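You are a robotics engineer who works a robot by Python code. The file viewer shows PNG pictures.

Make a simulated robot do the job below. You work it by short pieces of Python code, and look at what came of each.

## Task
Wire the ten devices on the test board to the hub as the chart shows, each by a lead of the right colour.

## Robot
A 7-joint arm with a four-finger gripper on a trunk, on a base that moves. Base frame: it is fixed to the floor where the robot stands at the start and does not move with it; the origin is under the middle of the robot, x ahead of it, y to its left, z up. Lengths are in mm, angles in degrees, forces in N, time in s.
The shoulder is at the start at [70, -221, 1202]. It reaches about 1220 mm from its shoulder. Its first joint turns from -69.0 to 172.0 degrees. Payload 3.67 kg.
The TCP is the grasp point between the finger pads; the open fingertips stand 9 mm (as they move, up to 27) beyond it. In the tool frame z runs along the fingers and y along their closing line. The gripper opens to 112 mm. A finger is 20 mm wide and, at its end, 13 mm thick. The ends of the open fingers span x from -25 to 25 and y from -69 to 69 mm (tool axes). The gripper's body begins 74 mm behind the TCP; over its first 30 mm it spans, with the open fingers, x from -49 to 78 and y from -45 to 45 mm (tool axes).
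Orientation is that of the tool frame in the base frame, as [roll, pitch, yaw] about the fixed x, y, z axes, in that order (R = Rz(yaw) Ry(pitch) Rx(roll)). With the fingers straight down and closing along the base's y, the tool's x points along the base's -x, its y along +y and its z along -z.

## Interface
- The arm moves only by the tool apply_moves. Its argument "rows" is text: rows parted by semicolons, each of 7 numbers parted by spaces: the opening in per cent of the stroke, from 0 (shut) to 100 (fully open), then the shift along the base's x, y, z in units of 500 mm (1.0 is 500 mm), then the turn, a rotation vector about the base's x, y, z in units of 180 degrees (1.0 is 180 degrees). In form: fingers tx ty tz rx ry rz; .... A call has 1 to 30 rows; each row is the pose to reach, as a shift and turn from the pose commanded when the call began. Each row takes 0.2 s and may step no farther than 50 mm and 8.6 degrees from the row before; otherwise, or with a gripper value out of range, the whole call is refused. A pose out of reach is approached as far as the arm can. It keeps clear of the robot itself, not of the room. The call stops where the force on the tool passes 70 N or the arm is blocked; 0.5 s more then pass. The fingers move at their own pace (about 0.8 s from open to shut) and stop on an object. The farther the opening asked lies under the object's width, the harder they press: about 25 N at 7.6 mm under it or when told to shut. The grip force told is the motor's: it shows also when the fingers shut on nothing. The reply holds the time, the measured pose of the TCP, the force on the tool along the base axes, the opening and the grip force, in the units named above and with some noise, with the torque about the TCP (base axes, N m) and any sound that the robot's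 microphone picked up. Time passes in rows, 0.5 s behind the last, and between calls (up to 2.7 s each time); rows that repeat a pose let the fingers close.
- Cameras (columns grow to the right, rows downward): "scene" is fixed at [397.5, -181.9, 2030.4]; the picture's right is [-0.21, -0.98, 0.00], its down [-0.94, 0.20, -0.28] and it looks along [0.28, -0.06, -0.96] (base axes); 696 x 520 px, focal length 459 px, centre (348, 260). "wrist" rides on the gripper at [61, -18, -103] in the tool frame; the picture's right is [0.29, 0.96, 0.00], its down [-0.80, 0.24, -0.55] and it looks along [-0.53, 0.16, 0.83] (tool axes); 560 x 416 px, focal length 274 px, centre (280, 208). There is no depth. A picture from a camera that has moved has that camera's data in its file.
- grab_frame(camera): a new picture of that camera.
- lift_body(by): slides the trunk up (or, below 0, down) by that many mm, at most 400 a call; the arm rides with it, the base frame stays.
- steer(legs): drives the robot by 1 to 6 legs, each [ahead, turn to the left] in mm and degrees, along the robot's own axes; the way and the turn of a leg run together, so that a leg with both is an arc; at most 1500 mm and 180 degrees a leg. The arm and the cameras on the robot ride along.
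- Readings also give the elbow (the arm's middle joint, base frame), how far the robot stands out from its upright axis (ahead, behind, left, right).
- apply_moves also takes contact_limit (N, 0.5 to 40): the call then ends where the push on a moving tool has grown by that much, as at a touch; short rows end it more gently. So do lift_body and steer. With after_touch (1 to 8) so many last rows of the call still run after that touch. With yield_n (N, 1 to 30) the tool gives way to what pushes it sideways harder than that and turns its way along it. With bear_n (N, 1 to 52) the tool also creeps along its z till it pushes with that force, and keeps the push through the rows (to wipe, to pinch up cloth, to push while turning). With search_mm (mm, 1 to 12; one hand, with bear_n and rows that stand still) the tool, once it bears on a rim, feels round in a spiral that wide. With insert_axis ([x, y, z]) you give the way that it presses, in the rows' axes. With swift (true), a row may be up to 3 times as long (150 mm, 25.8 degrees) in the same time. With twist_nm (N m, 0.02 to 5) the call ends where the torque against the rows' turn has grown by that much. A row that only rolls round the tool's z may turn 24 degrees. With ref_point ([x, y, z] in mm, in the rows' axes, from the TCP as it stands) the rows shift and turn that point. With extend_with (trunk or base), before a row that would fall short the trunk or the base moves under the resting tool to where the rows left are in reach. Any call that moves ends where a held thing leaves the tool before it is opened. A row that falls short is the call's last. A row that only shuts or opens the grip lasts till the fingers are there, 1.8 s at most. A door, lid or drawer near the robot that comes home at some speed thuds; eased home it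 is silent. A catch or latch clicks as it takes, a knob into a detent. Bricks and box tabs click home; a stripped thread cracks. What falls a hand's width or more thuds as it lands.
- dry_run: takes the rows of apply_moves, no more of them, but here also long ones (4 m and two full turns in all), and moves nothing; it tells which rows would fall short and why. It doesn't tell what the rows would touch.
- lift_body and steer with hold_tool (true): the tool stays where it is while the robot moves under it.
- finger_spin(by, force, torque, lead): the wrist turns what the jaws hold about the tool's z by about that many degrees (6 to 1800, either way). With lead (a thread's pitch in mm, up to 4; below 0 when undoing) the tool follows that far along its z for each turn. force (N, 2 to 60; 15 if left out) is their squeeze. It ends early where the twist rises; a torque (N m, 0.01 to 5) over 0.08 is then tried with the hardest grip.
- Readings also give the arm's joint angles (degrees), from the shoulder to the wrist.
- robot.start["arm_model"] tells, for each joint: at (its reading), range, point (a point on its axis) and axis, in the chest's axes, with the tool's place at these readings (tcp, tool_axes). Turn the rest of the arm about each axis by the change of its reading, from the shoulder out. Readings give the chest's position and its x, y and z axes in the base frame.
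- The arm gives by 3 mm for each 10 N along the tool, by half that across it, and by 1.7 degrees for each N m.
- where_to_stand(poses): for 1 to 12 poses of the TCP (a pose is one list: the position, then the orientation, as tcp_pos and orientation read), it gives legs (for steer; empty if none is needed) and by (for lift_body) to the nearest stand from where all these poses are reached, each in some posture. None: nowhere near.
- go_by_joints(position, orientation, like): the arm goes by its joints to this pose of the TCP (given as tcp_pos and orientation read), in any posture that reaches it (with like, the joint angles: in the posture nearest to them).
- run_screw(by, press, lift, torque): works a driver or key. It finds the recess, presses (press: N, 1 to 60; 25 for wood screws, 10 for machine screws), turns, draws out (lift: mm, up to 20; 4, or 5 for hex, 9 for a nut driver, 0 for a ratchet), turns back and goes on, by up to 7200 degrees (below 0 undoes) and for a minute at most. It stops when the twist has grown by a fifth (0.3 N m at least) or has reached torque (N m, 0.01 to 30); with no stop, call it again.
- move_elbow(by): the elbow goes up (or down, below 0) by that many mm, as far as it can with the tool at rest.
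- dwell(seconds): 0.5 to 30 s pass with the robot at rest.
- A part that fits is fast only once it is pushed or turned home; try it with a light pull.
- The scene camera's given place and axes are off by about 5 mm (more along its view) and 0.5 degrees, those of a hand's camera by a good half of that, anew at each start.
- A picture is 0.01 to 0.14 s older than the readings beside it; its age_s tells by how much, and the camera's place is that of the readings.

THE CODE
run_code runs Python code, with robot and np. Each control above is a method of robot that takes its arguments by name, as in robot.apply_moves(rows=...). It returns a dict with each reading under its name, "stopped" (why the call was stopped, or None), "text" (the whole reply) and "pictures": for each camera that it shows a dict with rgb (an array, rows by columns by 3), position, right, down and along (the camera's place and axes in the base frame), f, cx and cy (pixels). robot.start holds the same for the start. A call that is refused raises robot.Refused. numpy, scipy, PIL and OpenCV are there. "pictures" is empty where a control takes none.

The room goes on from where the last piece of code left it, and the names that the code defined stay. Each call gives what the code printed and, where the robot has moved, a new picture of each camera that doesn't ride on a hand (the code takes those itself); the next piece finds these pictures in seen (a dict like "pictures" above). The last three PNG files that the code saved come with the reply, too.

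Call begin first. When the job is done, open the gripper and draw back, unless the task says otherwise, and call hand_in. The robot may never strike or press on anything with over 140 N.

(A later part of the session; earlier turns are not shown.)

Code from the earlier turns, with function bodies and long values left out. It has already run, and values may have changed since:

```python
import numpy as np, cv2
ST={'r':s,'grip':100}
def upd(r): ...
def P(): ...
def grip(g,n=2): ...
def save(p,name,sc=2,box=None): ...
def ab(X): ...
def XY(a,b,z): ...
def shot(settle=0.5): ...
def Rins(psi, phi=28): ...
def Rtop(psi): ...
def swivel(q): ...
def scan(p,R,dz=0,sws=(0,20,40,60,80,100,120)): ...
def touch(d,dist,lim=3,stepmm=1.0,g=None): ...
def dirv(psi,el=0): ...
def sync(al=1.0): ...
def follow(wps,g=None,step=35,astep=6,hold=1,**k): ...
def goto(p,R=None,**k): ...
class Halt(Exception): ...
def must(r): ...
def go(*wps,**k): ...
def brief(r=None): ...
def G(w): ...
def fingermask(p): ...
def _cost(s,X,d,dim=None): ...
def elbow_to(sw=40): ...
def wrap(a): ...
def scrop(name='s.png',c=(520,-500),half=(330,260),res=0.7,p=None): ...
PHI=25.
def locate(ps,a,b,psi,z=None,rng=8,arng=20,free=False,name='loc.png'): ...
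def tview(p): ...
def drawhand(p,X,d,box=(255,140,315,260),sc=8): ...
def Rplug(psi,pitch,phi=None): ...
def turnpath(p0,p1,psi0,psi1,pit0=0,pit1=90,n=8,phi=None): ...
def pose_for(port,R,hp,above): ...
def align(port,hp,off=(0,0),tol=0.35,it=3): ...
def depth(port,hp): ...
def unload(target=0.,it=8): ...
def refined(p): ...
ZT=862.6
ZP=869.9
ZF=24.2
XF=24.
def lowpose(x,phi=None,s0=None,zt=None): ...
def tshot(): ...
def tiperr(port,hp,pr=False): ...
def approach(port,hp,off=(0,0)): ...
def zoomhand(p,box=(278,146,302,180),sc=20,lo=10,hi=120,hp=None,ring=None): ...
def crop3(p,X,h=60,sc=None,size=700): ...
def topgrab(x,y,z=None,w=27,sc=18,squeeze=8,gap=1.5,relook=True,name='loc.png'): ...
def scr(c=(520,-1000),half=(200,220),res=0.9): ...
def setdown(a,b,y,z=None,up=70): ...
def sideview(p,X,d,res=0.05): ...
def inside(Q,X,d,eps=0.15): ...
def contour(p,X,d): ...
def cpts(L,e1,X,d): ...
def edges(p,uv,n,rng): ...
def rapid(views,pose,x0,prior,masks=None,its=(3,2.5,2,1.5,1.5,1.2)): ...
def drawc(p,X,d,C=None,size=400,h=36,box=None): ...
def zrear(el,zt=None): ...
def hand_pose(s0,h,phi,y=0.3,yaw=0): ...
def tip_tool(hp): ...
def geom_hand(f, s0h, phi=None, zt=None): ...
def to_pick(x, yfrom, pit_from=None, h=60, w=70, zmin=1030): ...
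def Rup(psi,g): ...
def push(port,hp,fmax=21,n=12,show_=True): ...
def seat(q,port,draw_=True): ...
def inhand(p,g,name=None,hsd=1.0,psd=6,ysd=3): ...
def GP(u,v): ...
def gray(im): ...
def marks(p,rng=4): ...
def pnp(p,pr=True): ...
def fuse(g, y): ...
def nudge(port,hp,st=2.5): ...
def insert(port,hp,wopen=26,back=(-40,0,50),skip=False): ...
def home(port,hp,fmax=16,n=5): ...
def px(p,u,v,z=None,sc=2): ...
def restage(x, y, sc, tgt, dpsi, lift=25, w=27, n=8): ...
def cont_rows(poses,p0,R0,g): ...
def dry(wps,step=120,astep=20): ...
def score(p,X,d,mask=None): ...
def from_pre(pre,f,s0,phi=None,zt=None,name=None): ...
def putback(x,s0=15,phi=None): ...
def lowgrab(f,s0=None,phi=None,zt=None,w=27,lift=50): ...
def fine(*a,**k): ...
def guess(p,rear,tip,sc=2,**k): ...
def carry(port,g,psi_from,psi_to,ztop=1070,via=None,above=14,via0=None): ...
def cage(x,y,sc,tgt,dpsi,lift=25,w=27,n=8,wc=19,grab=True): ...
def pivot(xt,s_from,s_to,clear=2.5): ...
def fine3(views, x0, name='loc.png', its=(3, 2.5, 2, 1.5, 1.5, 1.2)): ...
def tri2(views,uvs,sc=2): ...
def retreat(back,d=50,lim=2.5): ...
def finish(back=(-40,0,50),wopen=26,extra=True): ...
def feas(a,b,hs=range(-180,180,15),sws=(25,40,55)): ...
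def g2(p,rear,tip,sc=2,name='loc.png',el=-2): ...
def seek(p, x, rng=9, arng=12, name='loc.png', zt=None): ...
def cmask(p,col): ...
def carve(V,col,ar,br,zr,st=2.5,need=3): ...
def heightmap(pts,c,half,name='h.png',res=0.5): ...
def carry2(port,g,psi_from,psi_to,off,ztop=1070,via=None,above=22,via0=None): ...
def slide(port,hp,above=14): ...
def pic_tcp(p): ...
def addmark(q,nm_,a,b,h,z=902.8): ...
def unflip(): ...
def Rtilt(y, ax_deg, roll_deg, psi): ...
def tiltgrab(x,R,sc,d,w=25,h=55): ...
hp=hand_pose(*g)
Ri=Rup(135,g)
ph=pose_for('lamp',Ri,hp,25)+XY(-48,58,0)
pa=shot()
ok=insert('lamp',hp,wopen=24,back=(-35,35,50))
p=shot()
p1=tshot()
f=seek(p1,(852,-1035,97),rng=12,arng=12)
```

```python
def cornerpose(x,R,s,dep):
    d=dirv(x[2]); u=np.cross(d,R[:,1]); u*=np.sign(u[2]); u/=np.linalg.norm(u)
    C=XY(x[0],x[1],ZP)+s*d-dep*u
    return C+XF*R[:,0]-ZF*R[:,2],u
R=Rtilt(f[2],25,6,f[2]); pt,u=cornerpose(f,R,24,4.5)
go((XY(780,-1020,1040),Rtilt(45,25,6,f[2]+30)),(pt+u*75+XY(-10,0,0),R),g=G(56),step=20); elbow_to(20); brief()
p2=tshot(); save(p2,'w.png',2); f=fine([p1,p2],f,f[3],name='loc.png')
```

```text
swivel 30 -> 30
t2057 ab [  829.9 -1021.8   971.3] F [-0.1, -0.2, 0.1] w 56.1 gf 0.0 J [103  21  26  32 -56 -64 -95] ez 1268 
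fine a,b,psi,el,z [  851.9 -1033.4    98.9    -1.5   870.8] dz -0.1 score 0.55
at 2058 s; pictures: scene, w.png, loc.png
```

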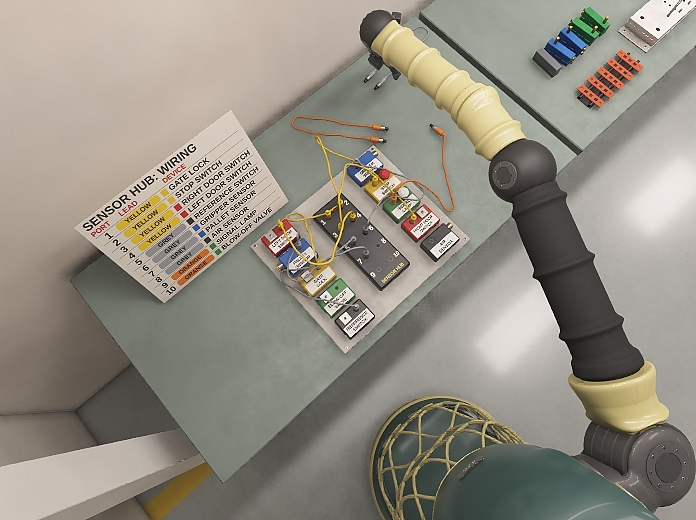

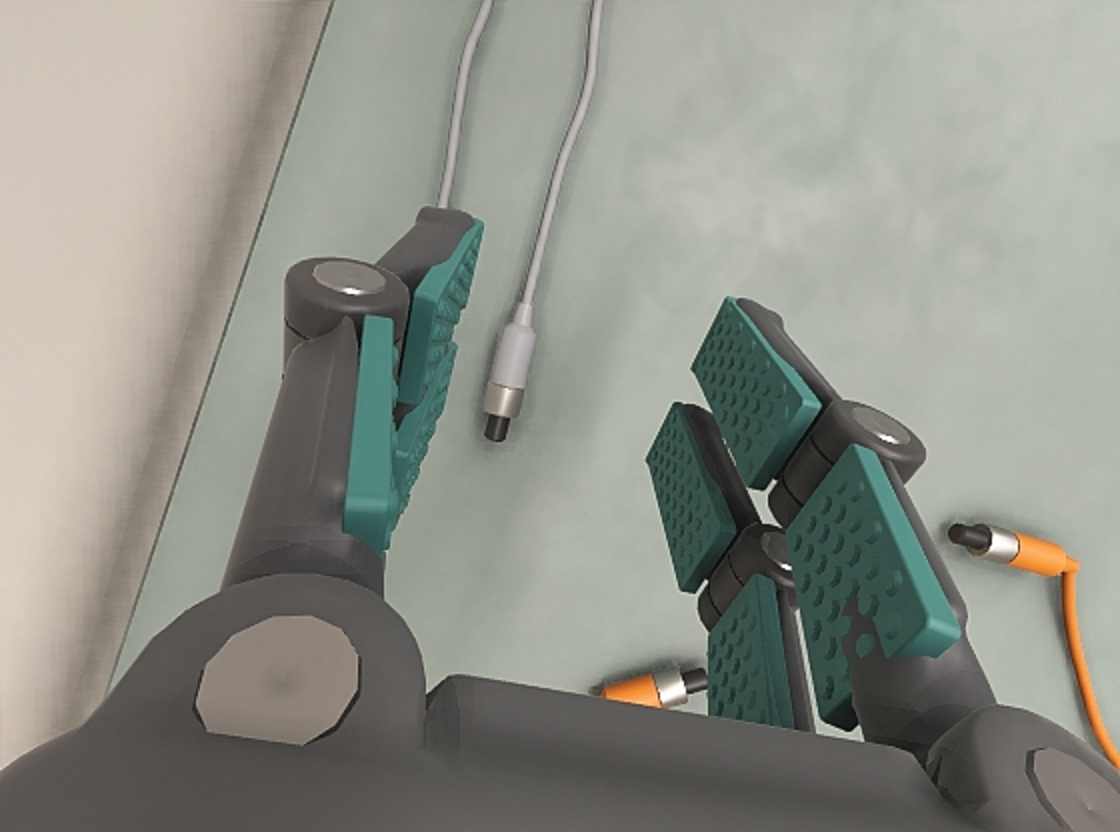

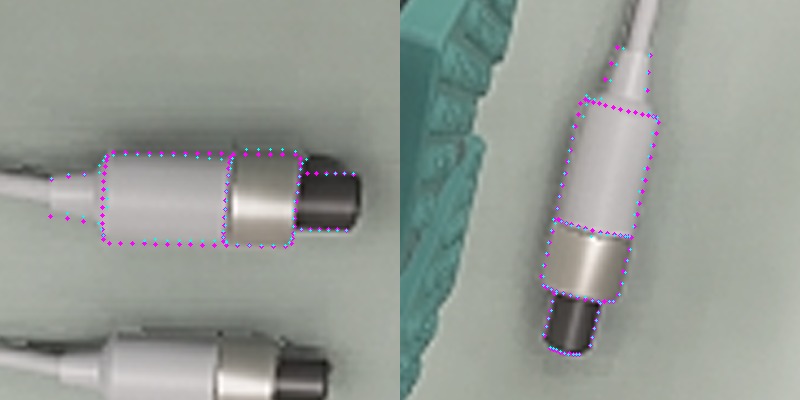

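```python
R=Rtilt(f[2],25,6,f[2]); pt,u=cornerpose(f,R,24,4.5)
go((pt+u*40,R),g=G(24),hold=3,blend=0); sync(0.5); go((pt+u*30,R),blend=0)
must(goto(pt+u*7,R,step=6,contact_limit=4,blend=0))
r=touch(-u,10,lim=2.5,stepmm=0.7); print('dz',P()[2]-pt[2],r['stopped'])
grip(0,3); brief(); hz=P()[2]
go((ST['cp']+XY(-10,0,25),R),step=8); brief()
p=shot(); save(p,'w.png',2)
```

```text
dz -0.9244253264965892 stopped in row 13: the force on the tool changed by as much as was asked; the commanded pose now lies on the row's line, as far along as the tool got
t2066 ab [  845.7 -1022.    896.1] F [-0.2, 0.3, -0.4] w 14.8 gf 25.5 J [  91   17   28   15  -53  -65 -102] ez 1168 
t2067 ab [  836.6 -1021.6   920.7] F [0.0, 0.1, 0.4] w 14.8 gf 24.8 J [ 98  20  26  28 -54 -62 -98] ez 1229
at 2067 s; pictures: scene, w.png
```

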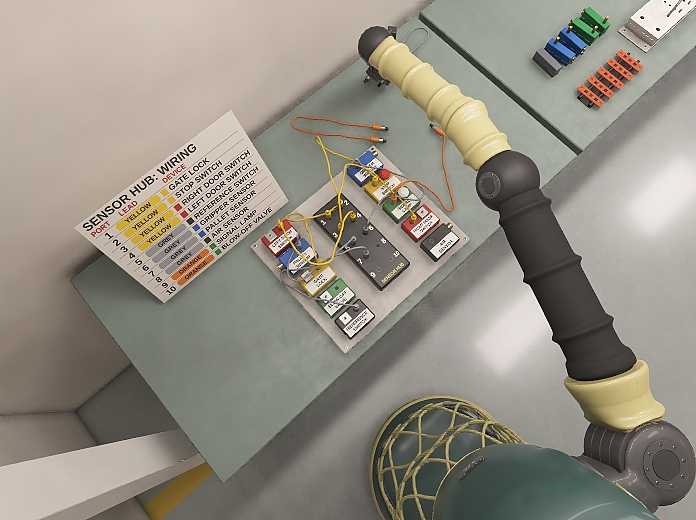

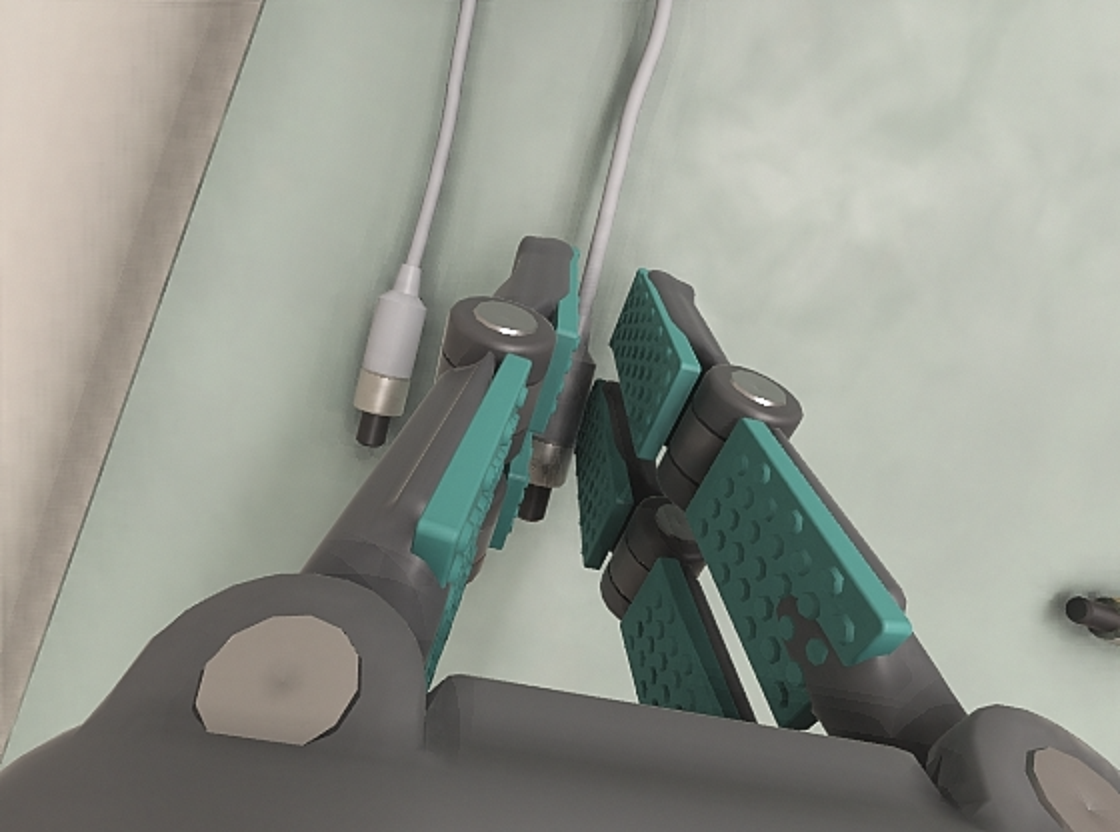

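```python
h0=f[2]
def Rh(h,ro=0): return Rtilt(h,25,ro,h)
go((XY(760,-1060,930),Rh(110,4)),(XY(680,-1105,930),Rh(125,2)),(XY(540,-1110,925),Rh(140)),(XY(415,-1085,915),Rh(148)),step=10,astep=4); brief()
must(goto(XY(415,-1085,hz+5),step=4,contact_limit=3)); r=touch((0,0,-1),10,lim=2.0,stepmm=0.7); brief()
grip(G(27)); go((ST['cp']+[0,0,70],ST['cR']),step=15); grip(100)
go((XY(440,-1080,1030),Rtop(90)),(XY(435,-1085,1010),Rtop(0)),step=25)
p1=tshot(); save(p1,'w.png',2)
scrop('s.png',c=(620,-1000),half=(280,340),res=0.7)
```

```text
t2079 ab [  416.6 -1084.6   914.7] F [0.7, 0.0, -0.5] w 14.8 gf 24.7 J [ 155   53  -12  112 -101  -30 -106] ez 1451 
t2082 ab [  415.6 -1084.7   895.9] F [0.8, 0.3, 1.6] w 14.8 gf 24.9 J [ 153   54  -11  112 -104  -30 -104] ez 1444 stopped in row 9: the force on the tool changed by as much as was asked; the commanded pose now lies on the row's line, as far along as the tool got
at 2092 s; pictures: scene, w.png, s.png
```

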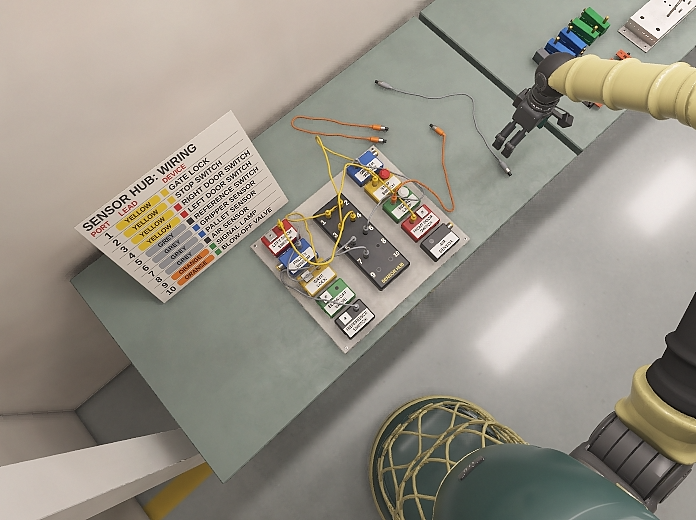

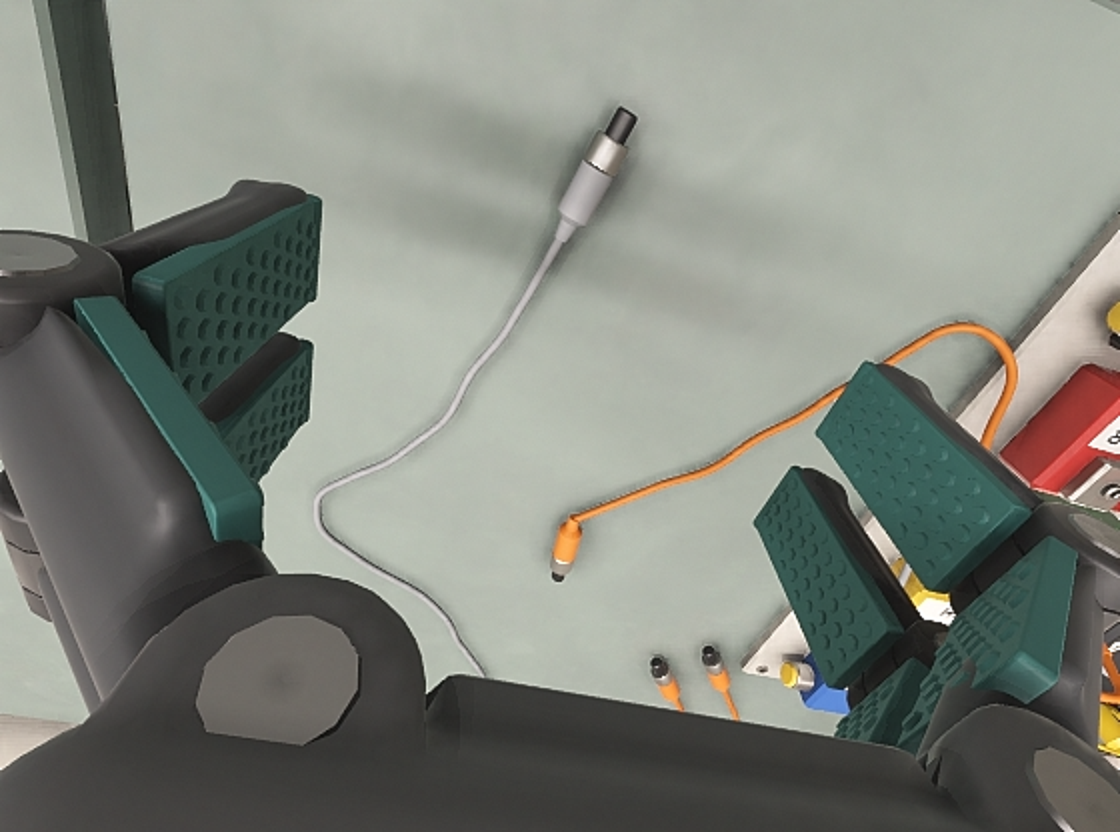

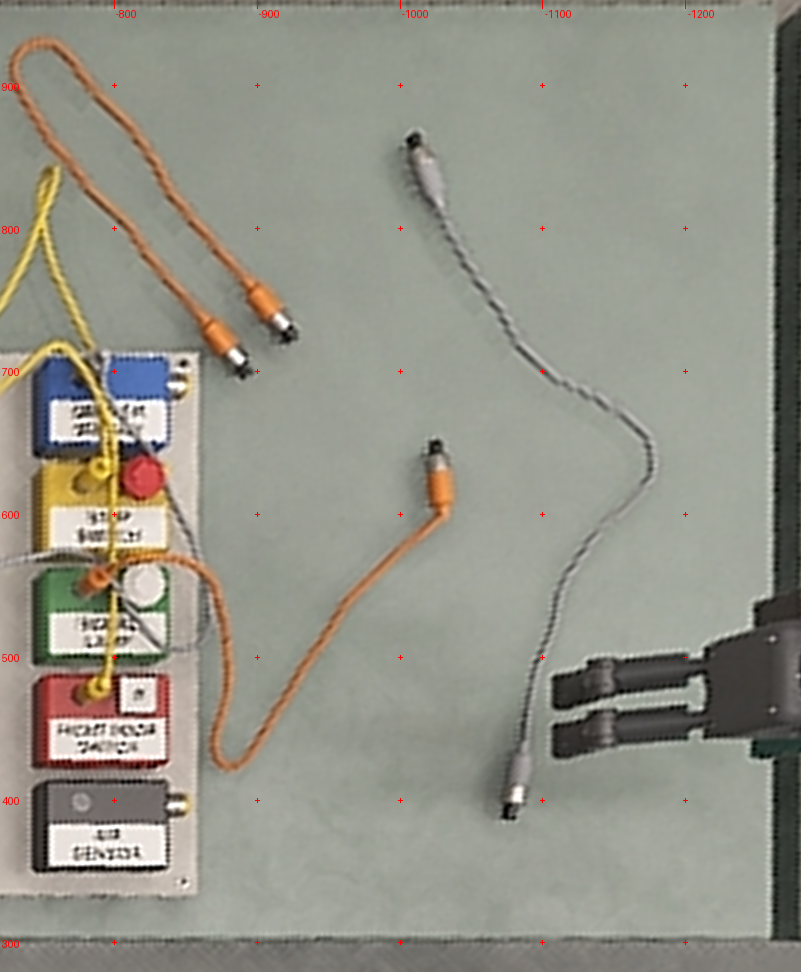

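```python
go((XY(500,-1080,1060),Rtop(-40)),(XY(520,-1080,1060),Rtop(-110)),g=G(56))
elbow_to(15)
f=np.array([821,-1025,20,-2.5,871.3])
to_pick(f,-110,w=56)
unflip(); elbow_to(25); brief()
p2=tshot(); save(p2,'w.png',2); f=seek(p2,f,rng=12,arng=12)
```

```text
swivel -13 -> -13
t2103 ab [  819.  -1025.4   955.8] F [-0.3, -0.2, 0.3] w 56.1 gf 0.1 J [111  38  15  60  67 -29  61] ez 1308 
swivel 28 -> 28
t2103 ab [  819.  -1025.4   955.8] F [-0.3, -0.2, 0.3] w 56.1 gf 0.1 J [111  38  15  60  67 -29  61] ez 1308 
fine a,b,psi,el,z [  818.1 -1023.6    21.1    -2.1   871.2] dz -0.0 score 0.56
at 2103 s; pictures: scene, w.png, loc.png
```

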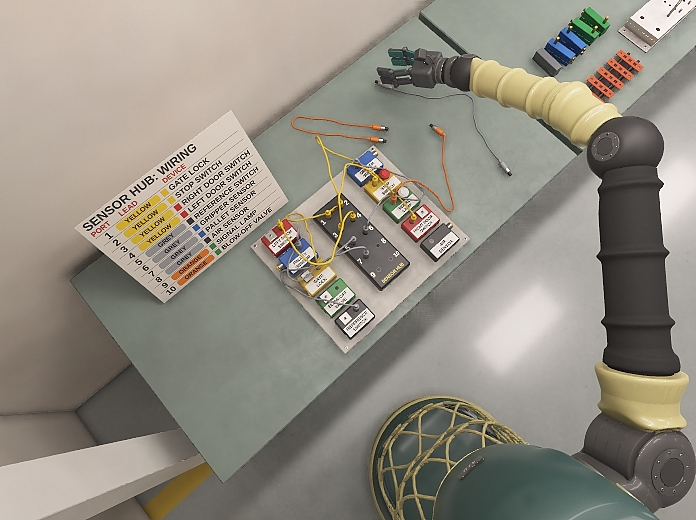

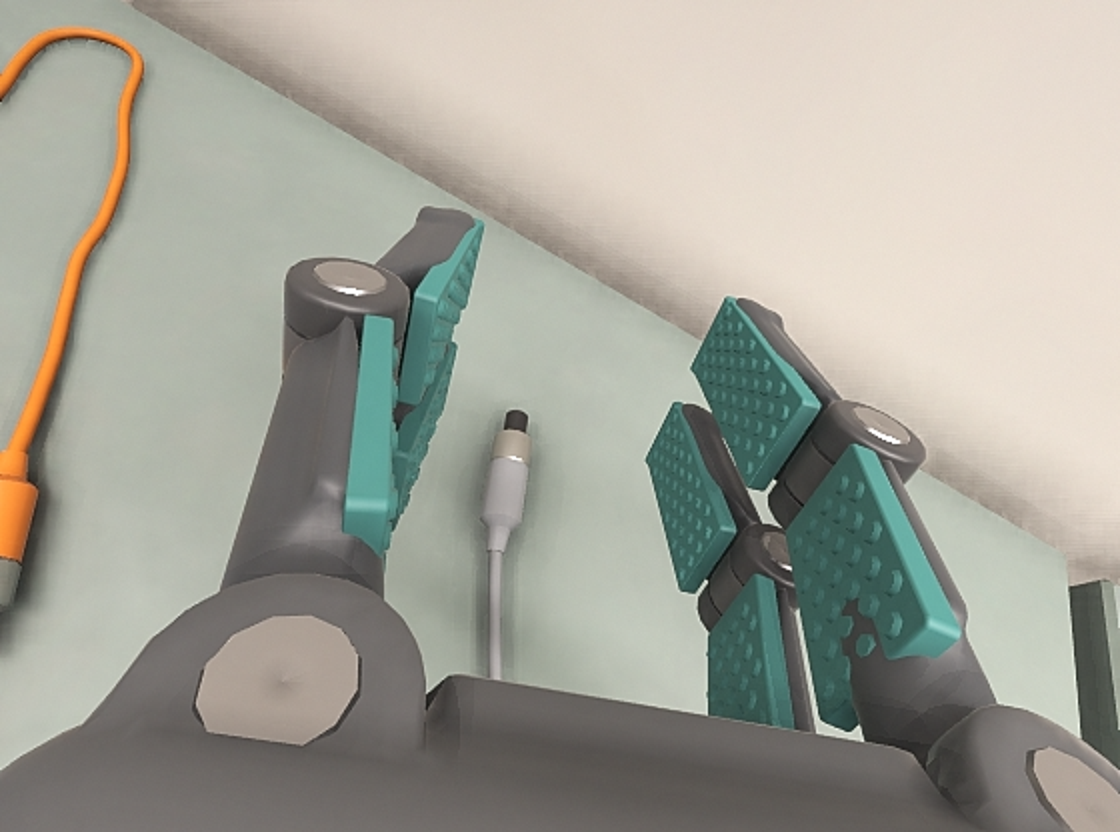

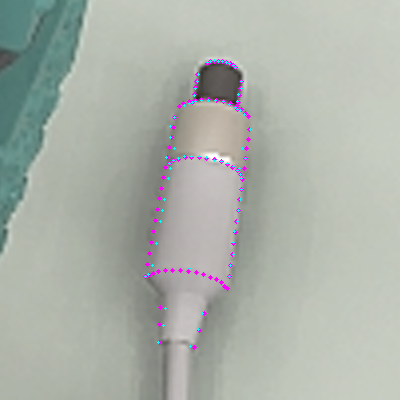

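```python
g0,yy=lowgrab(f); g=fuse(g0,yy)
hp=hand_pose(*g); Ri=Rup(160,g)
p0=XY(720,-1070,1050); p1_=XY(500,-1080,1080)
go((p0,ST['cR']),*turnpath(p0,p1_,f[2],160,0,90-(PHI-g[2])),step=12,astep=4); brief(); unflip()
ph=pose_for('air',Ri,hp,14)
go((XY(400,-1000,1060),Ri),step=10); elbow_to(30)
must(goto(XY(ab(ph)[0]-15,-800,1030),Ri,step=8,contact_limit=4))
must(goto(ph+[0,0,25],Ri,step=7,contact_limit=4)); must(goto(ph,Ri,step=5,contact_limit=3)); elbow_to(35); brief()
p=shot(); save(p,'w.png',2); pnp(p)
scrop('s.png',c=(560,-920),half=(330,280),res=0.7)
```

```text
touch 0.1 stopped in row 11: t pos err [1.9  0.65 0.12]
fine a,b,psi,el,z [  817.5 -1023.5    20.8    -2.3   871.3] dz 0.0 score 0.65
from pre [12.7  8.2 22.7] yaw off -0.4 side 0.3
t2111 ab [  820.5 -1023.1   894.8] F [0.2, 1.0, 0.6] w 15.1 gf 25.0 J [104  38  19  56  68 -32  58] ez 1260 
geom [12.7  8.2 22.7] seen [11.8  7.7 17.  -0.2  1.4] tip lat diff -4.1 y 0.5 res 0.11
use [12.   7.5 22.  -0.   0.5]
t2127 ab [  500.3 -1078.4  1080.4] F [0.7, 0.1, -0.1] w 15.1 gf 24.6 J [154  28 -19 100 -21 -25   1] ez 1588 
swivel 11 -> 30
swivel -17 -> -17
t2148 ab [ 371.5 -757.2  965.1] F [-0.2, -0.6, 0.0] w 15.1 gf 24.9 J [148 -12 -14 136 -58  14  73] ez 1608 
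pnp [8, 9, 10, '8', '10', 'hub', 'hub', 'air', 'air', 'air', 'air'] res 0.29 vs reading [ 0.6  -0.91  0.19]
at 2149 s; pictures: scene, hand.png, w.png, s.png
```

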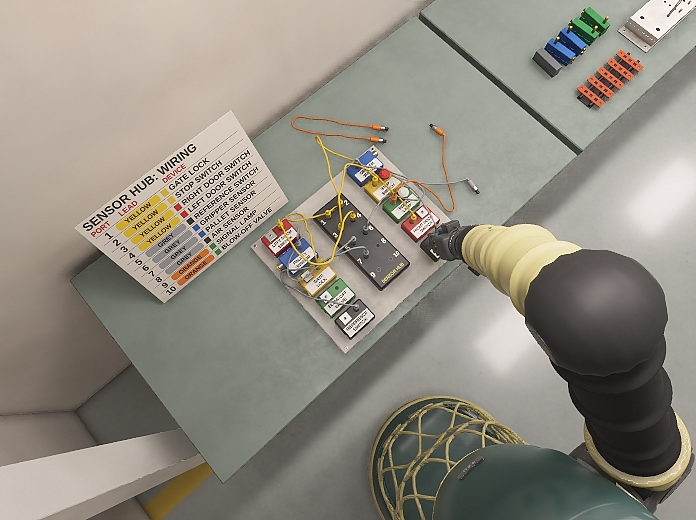

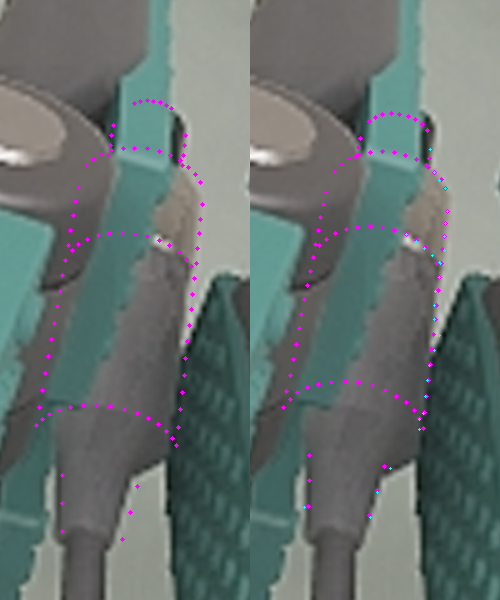

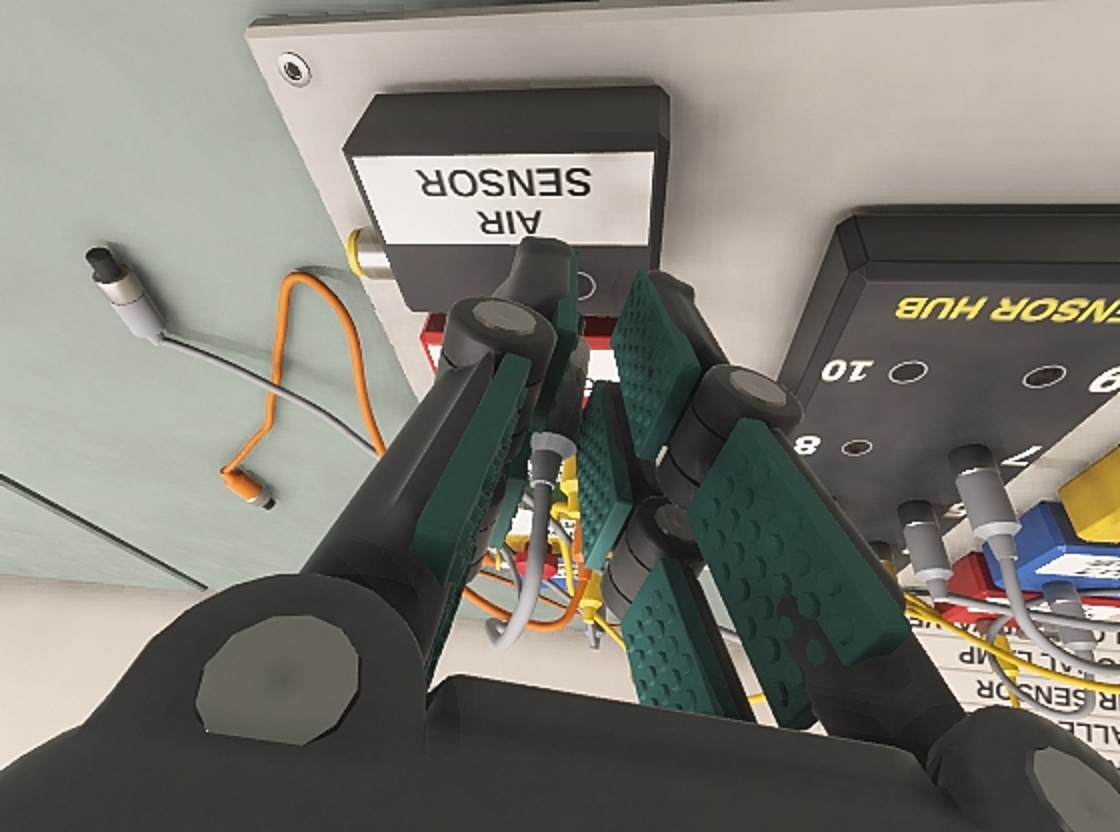

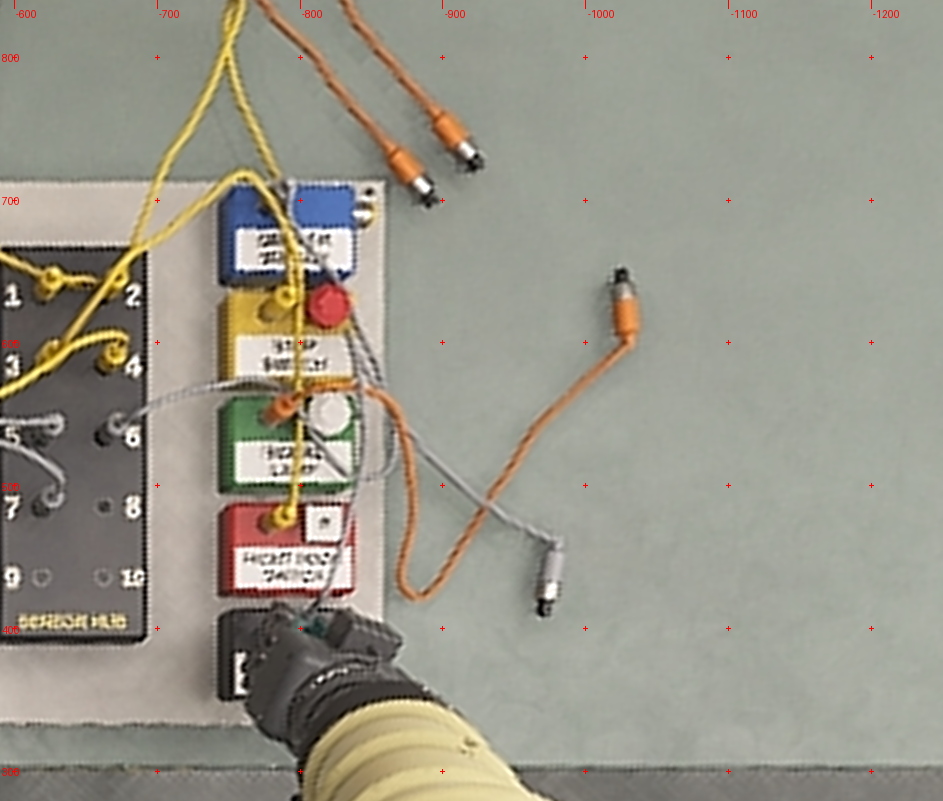

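```python
g=np.array([12.1,7.5,24.6,0,0.]); hp=hand_pose(*g); Ri=Rup(160,g); ph=pose_for('air',Ri,hp,14)
must(goto(ph,Ri,step=3,astep=1.5,contact_limit=3))
upd(robot.move_elbow(by=-50.)); brief(); print(swivel(ST['r']['joint angles'])[0])
ok=insert('air',hp,back=(-20,15,55)); print(ok)
p=shot(); save(p,'w.png',2)
scrop('s.png',c=(560,-880),half=(260,260),res=0.55)
```

```text
t2154 ab [ 370.6 -756.6  964.2] F [0.3, 1.1, -0.8] w 15.1 gf 24.7 J [150  29   7 137  65  33 -67] ez 1567 
28.951917717660706
pnp [8, 9, 10, '8', '10', 'hub', 'hub', 'air', 'air', 'air', 'air'] res 0.27 vs reading [1.39 0.79 0.46]
hover err [ 0.67 -1.48 13.48] 11
low err [-0.95  0.25  4.78] 9
touch at [-0.03 -0.16 -2.74] 7 F [-0.72  1.19  0.43] stopped
  0 F [-1.2  0.6  4.2] tip [ 0.2 -0.2 -3.8] 5 
  1 F [-0.9  1.   7.4] tip [ 0.5 -0.2 -6. ] 5 
  2 F [-1.  -0.8 10.2] tip [ 0.7 -0.1 -7.2] 5 
  3 F [-0.8 -0.9  8.8] tip [ 0.6 -0.  -9. ] 6 
  >> heard: snap
  4 F [-1.1 -0.5 10. ] tip [  0.5  -0.1 -11.1] 5 
  home F [-1.  -0.4 12.7] tip [ -0.1  -0.4 -10.9] 2 
  home F [-1.5 -1.  16.5] tip [  0.5   0.  -11.8] 5 
pull -2.2 gave 0.1
t2185 ab [ 332.9 -734.2 1038.2] F [0.3, -0.7, -0.6] w 25.7 gf 0.0 J [162  25   7 142  80  30 -76] ez 1631 
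True
at 2185 s; pictures: scene, w.png, s.png
```

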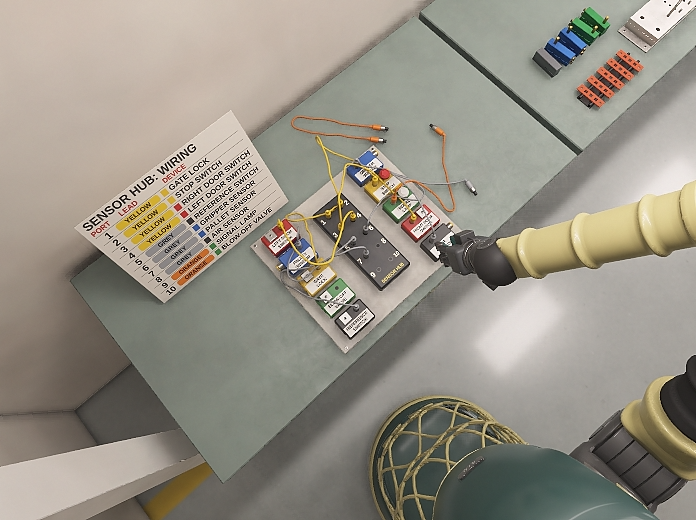

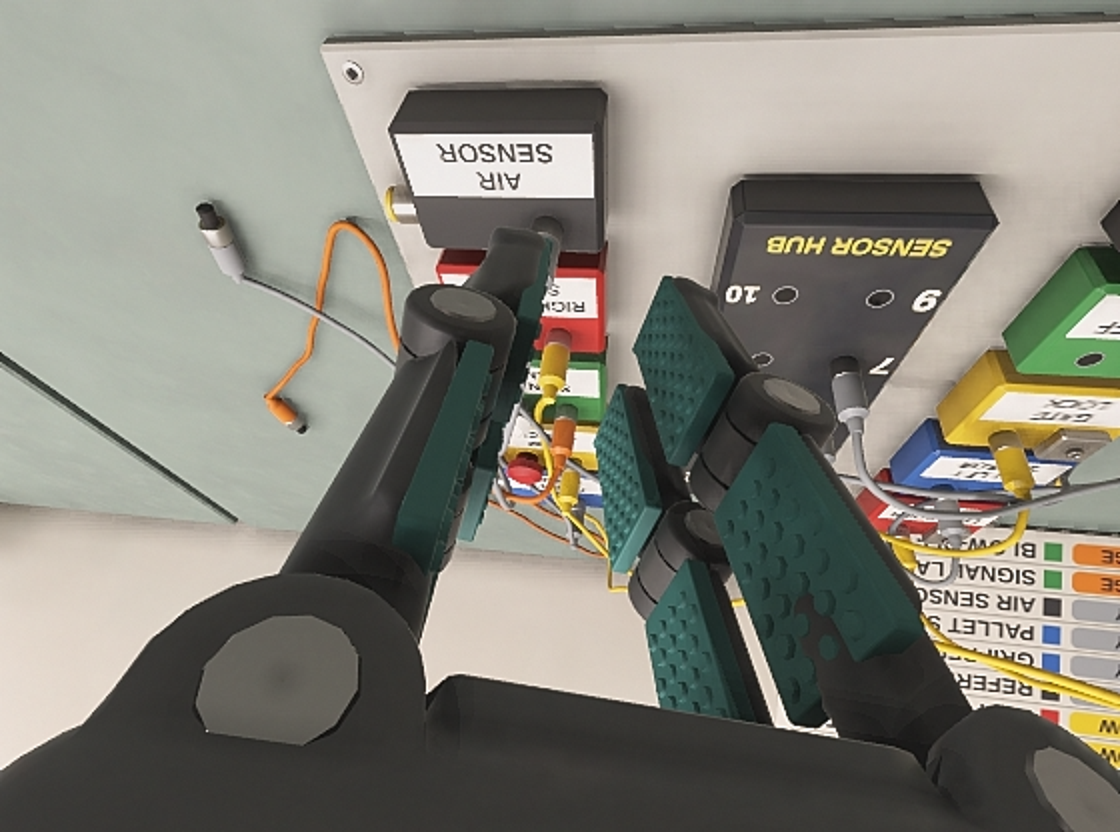

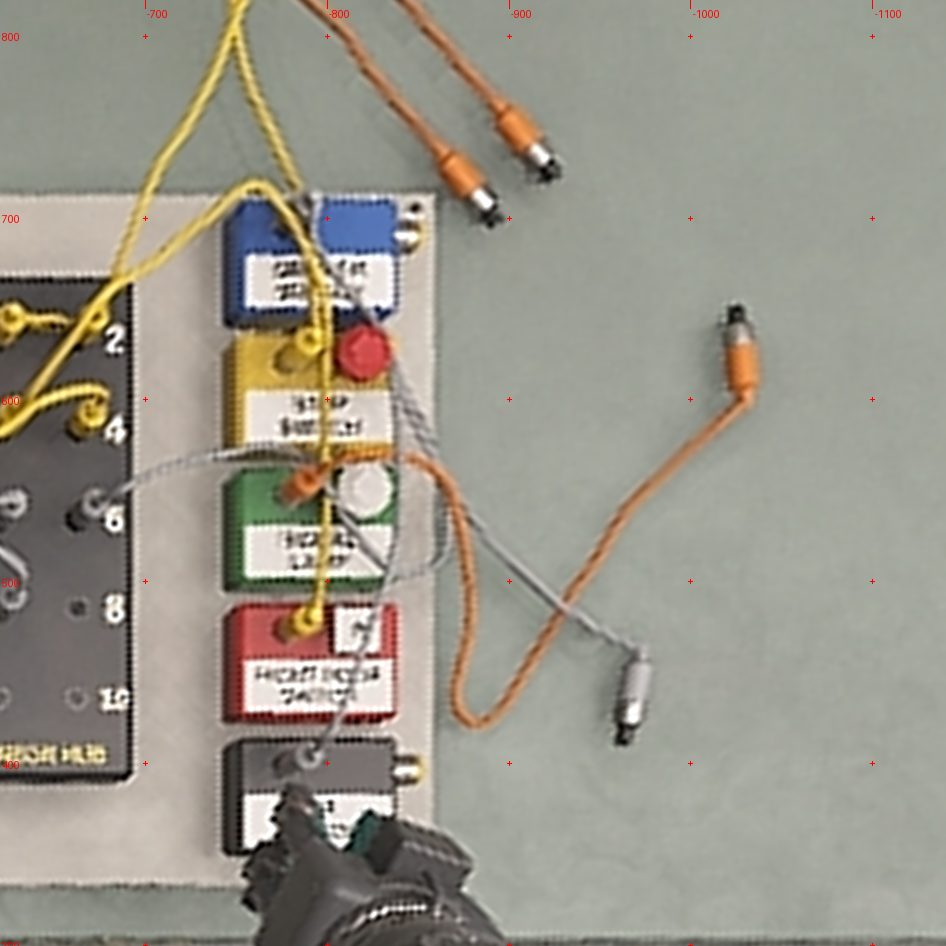

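```python
go((XY(340,-760,1140),ST['cR']),step=15); grip(100)
go((XY(450,-1000,1190),Rtop(-10)),step=25); brief(); unflip(); elbow_to(30)
go((XY(520,-930,1090),Rins(90,5)),step=25)
pa=tshot(); save(pa,'w1.png',2)
go((XY(470,-960,1040),Rins(50,8)),step=25)
pb=tshot(); save(pb,'w2.png',2)
```

```text
t2192 ab [ 450.  -999.4 1190.3] F [-0.1, -0.8, 1.0] w 112.0 gf 0.0 J [ 149   64   38   96  112   91 -152] ez 1390 
t2201 ab [  450.3 -1000.6  1189.3] F [0.3, 0.4, -0.2] w 112.0 gf 0.1 J [148  64  39  96 -68 -92  28] ez 1384 
swivel 77 -> 31
at 2211 s; pictures: scene, w1.png, w2.png
```

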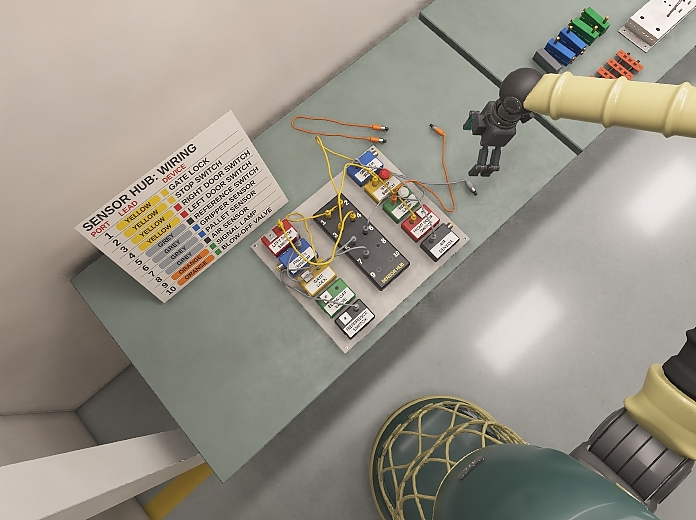

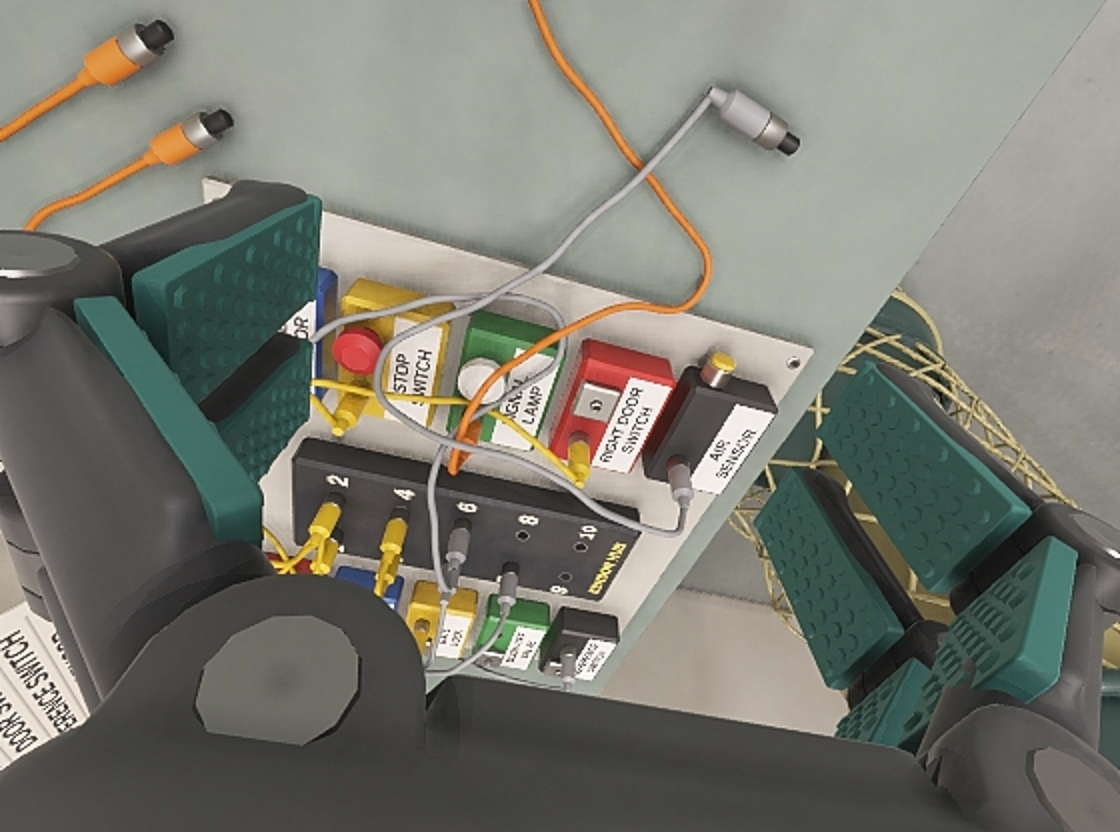

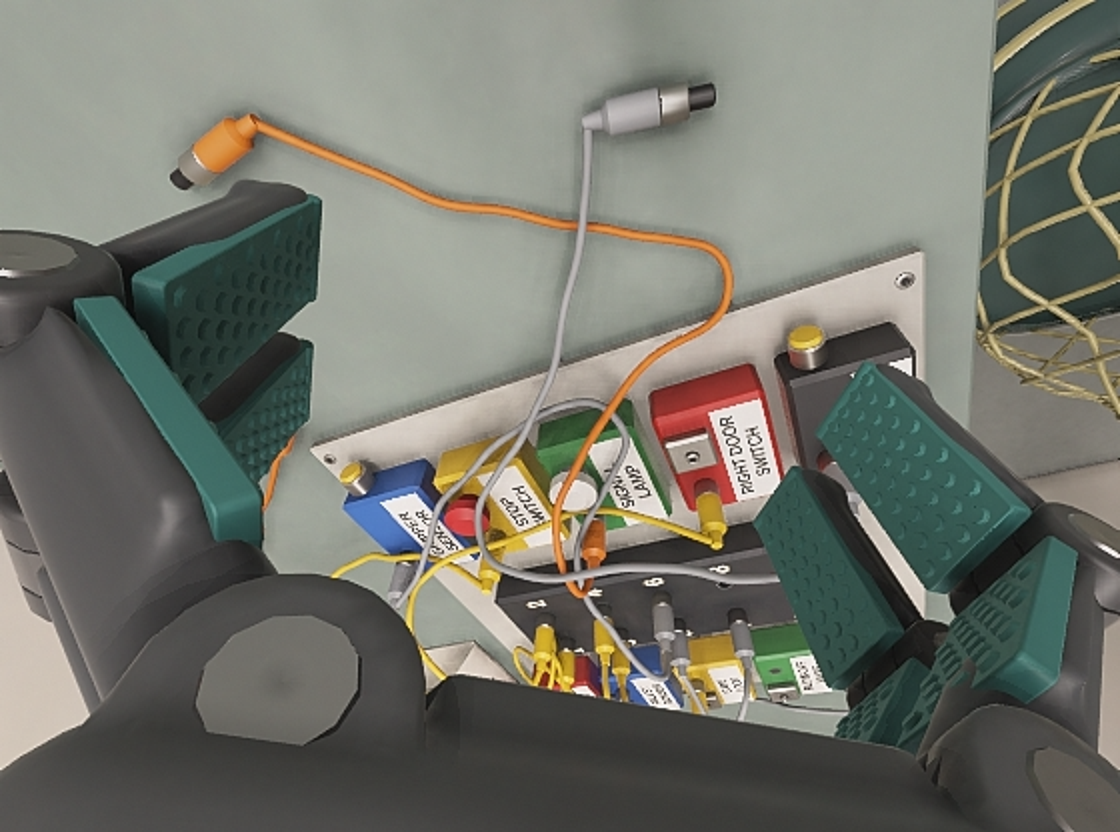

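```python
go((XY(460,-978,1010),Rtop(-10)),step=25)
p1=tshot(); f=seek(p1,(453,-973,168),rng=12,arng=12,name=None)
go((XY(460,-978,1040),Rtop(f[2]-180)),g=G(60))
elbow_to(5)
to_pick(f,f[2]-180,w=56)
p2=tshot(); save(p2,'w.png',2); f=fine([p1,p2],f,f[3],name=None)
g0,yy=lowgrab(f); g=fuse(g0,yy)
```

```text
fine a,b,psi,el,z [ 457.4 -971.2  169.    -1.3  869.7] dz -1.0 score 0.66
swivel 26 -> 11
t2222 ab [ 458.2 -972.3  952.7] F [0.4, 0.9, -0.6] w 56.1 gf 0.1 J [ 112   17  -13   64   -9 -111  -14] ez 1343 
fine a,b,psi,el,z [ 461.1 -971.4  168.8   -2.1  870.8] dz -0.4 score 0.67
touch -0.8 stopped in row 13: t pos err [-0.82  0.79 -0.78]
fine a,b,psi,el,z [ 461.4 -973.1  168.1   -2.7  871.6] dz -0.0 score 0.66
from pre [12.9  8.4 22.3] yaw off -0.7 side 1.5
t2230 ab [ 459.9 -970.5  893.3] F [-0.7, 0.0, 1.4] w 14.7 gf 24.9 J [ 107   17  -12   61   -8 -109  -14] ez 1297 
geom [12.9  8.4 22.3] seen [11.8  7.3 23.2 -0.4  2.8] tip lat diff -0.5 y 1.3 res 0.16
use [12.1  7.4 24.9 -0.2  1.6]
at 2232 s; pictures: scene, w.png, pre.png, hand.png
```

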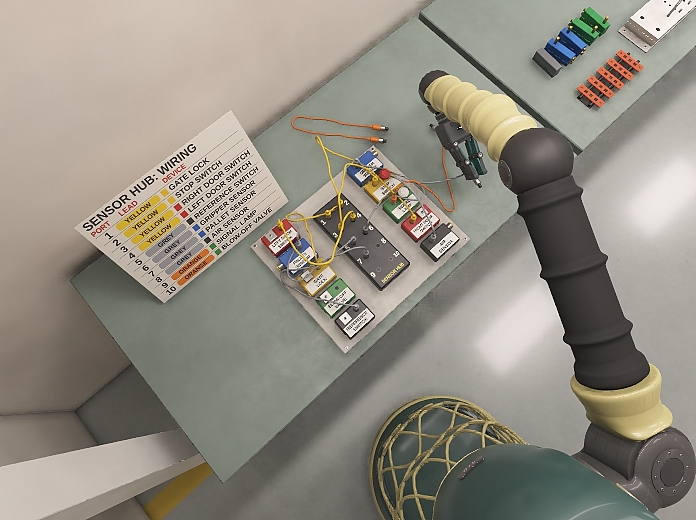

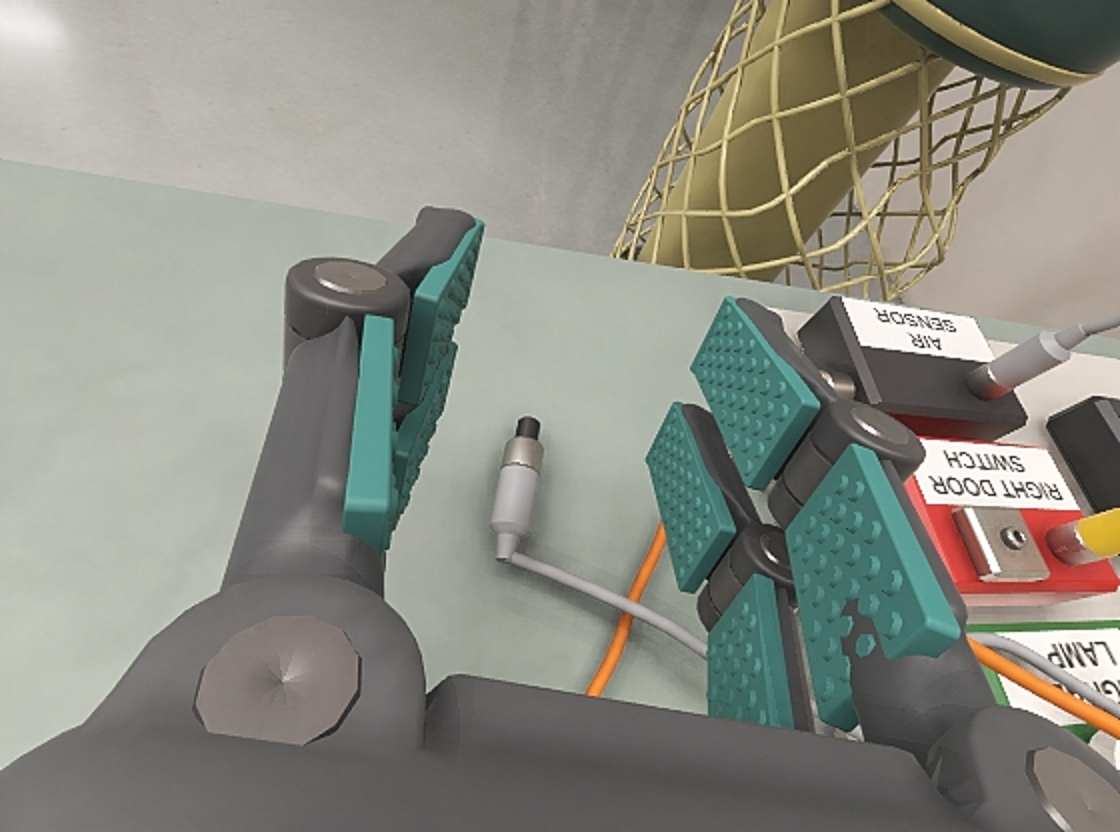

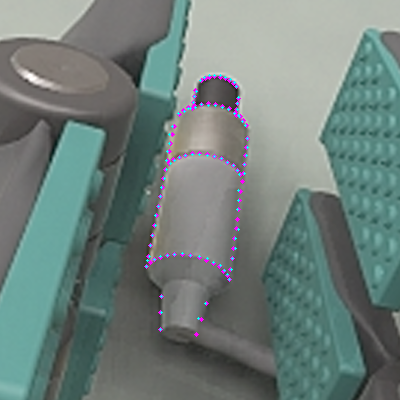

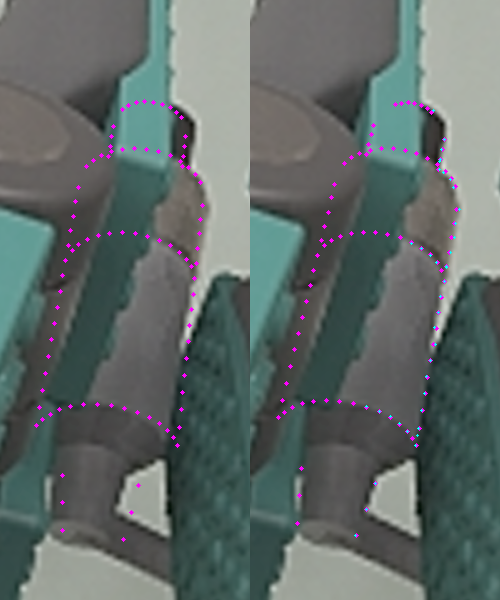

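```python
p0=XY(490,-965,1010); p1_=XY(510,-950,1130)
wps=[(p0,ST['cR'])]+turnpath(p0,p1_,f[2],180,0,90-(PHI-g[2]))
print(dry(wps)); must(follow(wps,step=6,astep=3,contact_limit=5)); brief()
p=shot(); y2=inhand(p,g0,name='hand.png'); save(p,'w.png',2)
scrop('s.png',c=(560,-880),half=(260,260),res=0.55)
```

```text
would fall short: row 1 (row 1: joint 6 at its end (1 is at the shoulder); short by 15.0 mm and 0.0 degrees; another posture of the arm reaches the last pose; with extend_with the robot looks for a place from which the rows are in reach)
FELL SHORT 37.78729691889483 time_s: 2235.3
tcp_pos: [906.6, -589.2, 1005.9]
orientation: [180.0, -64.1, -160.4]
force: [-1.2, 0.8, 0.1]
wrist_torque: [-0.02, 0.0, 0.02]
gripper_width: 14.7
gripper_force: 24.7
joint angles: [112.9, 11.6, -20.0, 60.2, -4.0, -115.0, -19.2]
elbow: [684.1, -519.2, 1356.1]
out of reach, approached as far as the arm can: row 13 (row 13: joint 6 at its end (1 is at the shoulder); short by 5.0 mm and 1.0 degrees)
joints allow a turn about the tool's z of: [200.0, -150.0]
trunk travel left (down, up): [-638.0, 202.0]
robot x, y, heading: [41.6, -468.7, 27.1]
stands out: [979.0, 280.0, 300.0, 583.0]
chest position: [39.6, -469.2, 1190.0]
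chest axes: [[0.8911, 0.4539, -0.0005], [-0.4539, 0.8911, 0.0003], [0.0006, -0.0001, 1.0]]
t2235 ab [ 487.1 -965.3 1005.9] F [-1.2, 0.8, 0.1] w 14.7 gf 24.7 J [ 113   12  -20   60   -4 -115  -19] ez 1356 short
Traceback (most recent call last):
  File "code181", line 3, in <module>
    print(dry(wps)); must(follow(wps,step=6,astep=3,contact_limit=5)); brief()
                     ~~~~^^^^^^^^^^^^^^^^^^^^^^^^^^^^^^^^^^^^^^^^^^^^
  File "code24", line 35, in must
    if r['stopped']: brief(r); raise Halt(r['stopped'])
                               ^^^^^^^^^^^^^^^^^^^^^^^^
Halt: short
at 2235 s; pictures: scene
```

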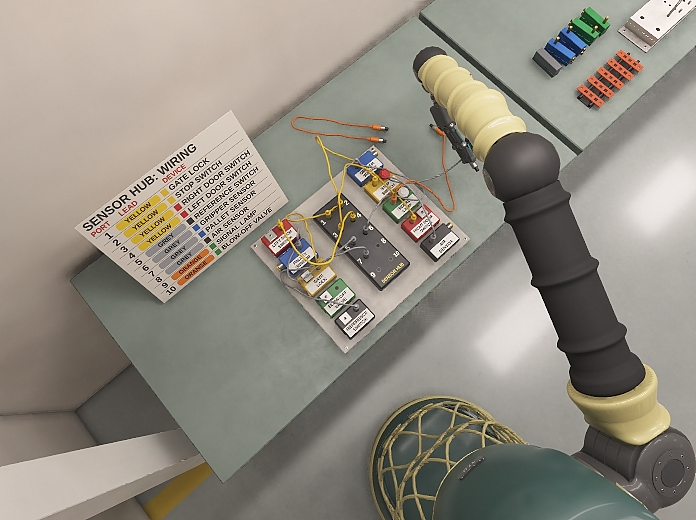

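```python
p0=ST['cp'].copy(); p1_=XY(510,-950,1130)
wps=[(p0,Rplug(f[2],12))]+turnpath(p0,p1_,f[2],180,12,90-(PHI-g[2]))
t=dry(wps); print(t); assert 'every row' in t
must(follow(wps,step=6,astep=3,contact_limit=5)); brief()
p=shot(); y2=inhand(p,g0,name='hand.png'); save(p,'w.png',2)
scrop('s.png',c=(560,-880),half=(260,260),res=0.55)
```

```text
every row is in reach
t2245 ab [ 510.9 -951.2 1130.3] F [-0.1, -0.4, -0.4] w 14.7 gf 24.7 J [159  19 -16 108   1 -24 -28] ez 1636 
geom [12.9  8.4 22.3] seen [11.9  7.9 23.8 -0.4  2.3] tip lat diff 0.4 y 0.9 res 0.23
at 2245 s; pictures: scene, hand.png, w.png, s.png
```

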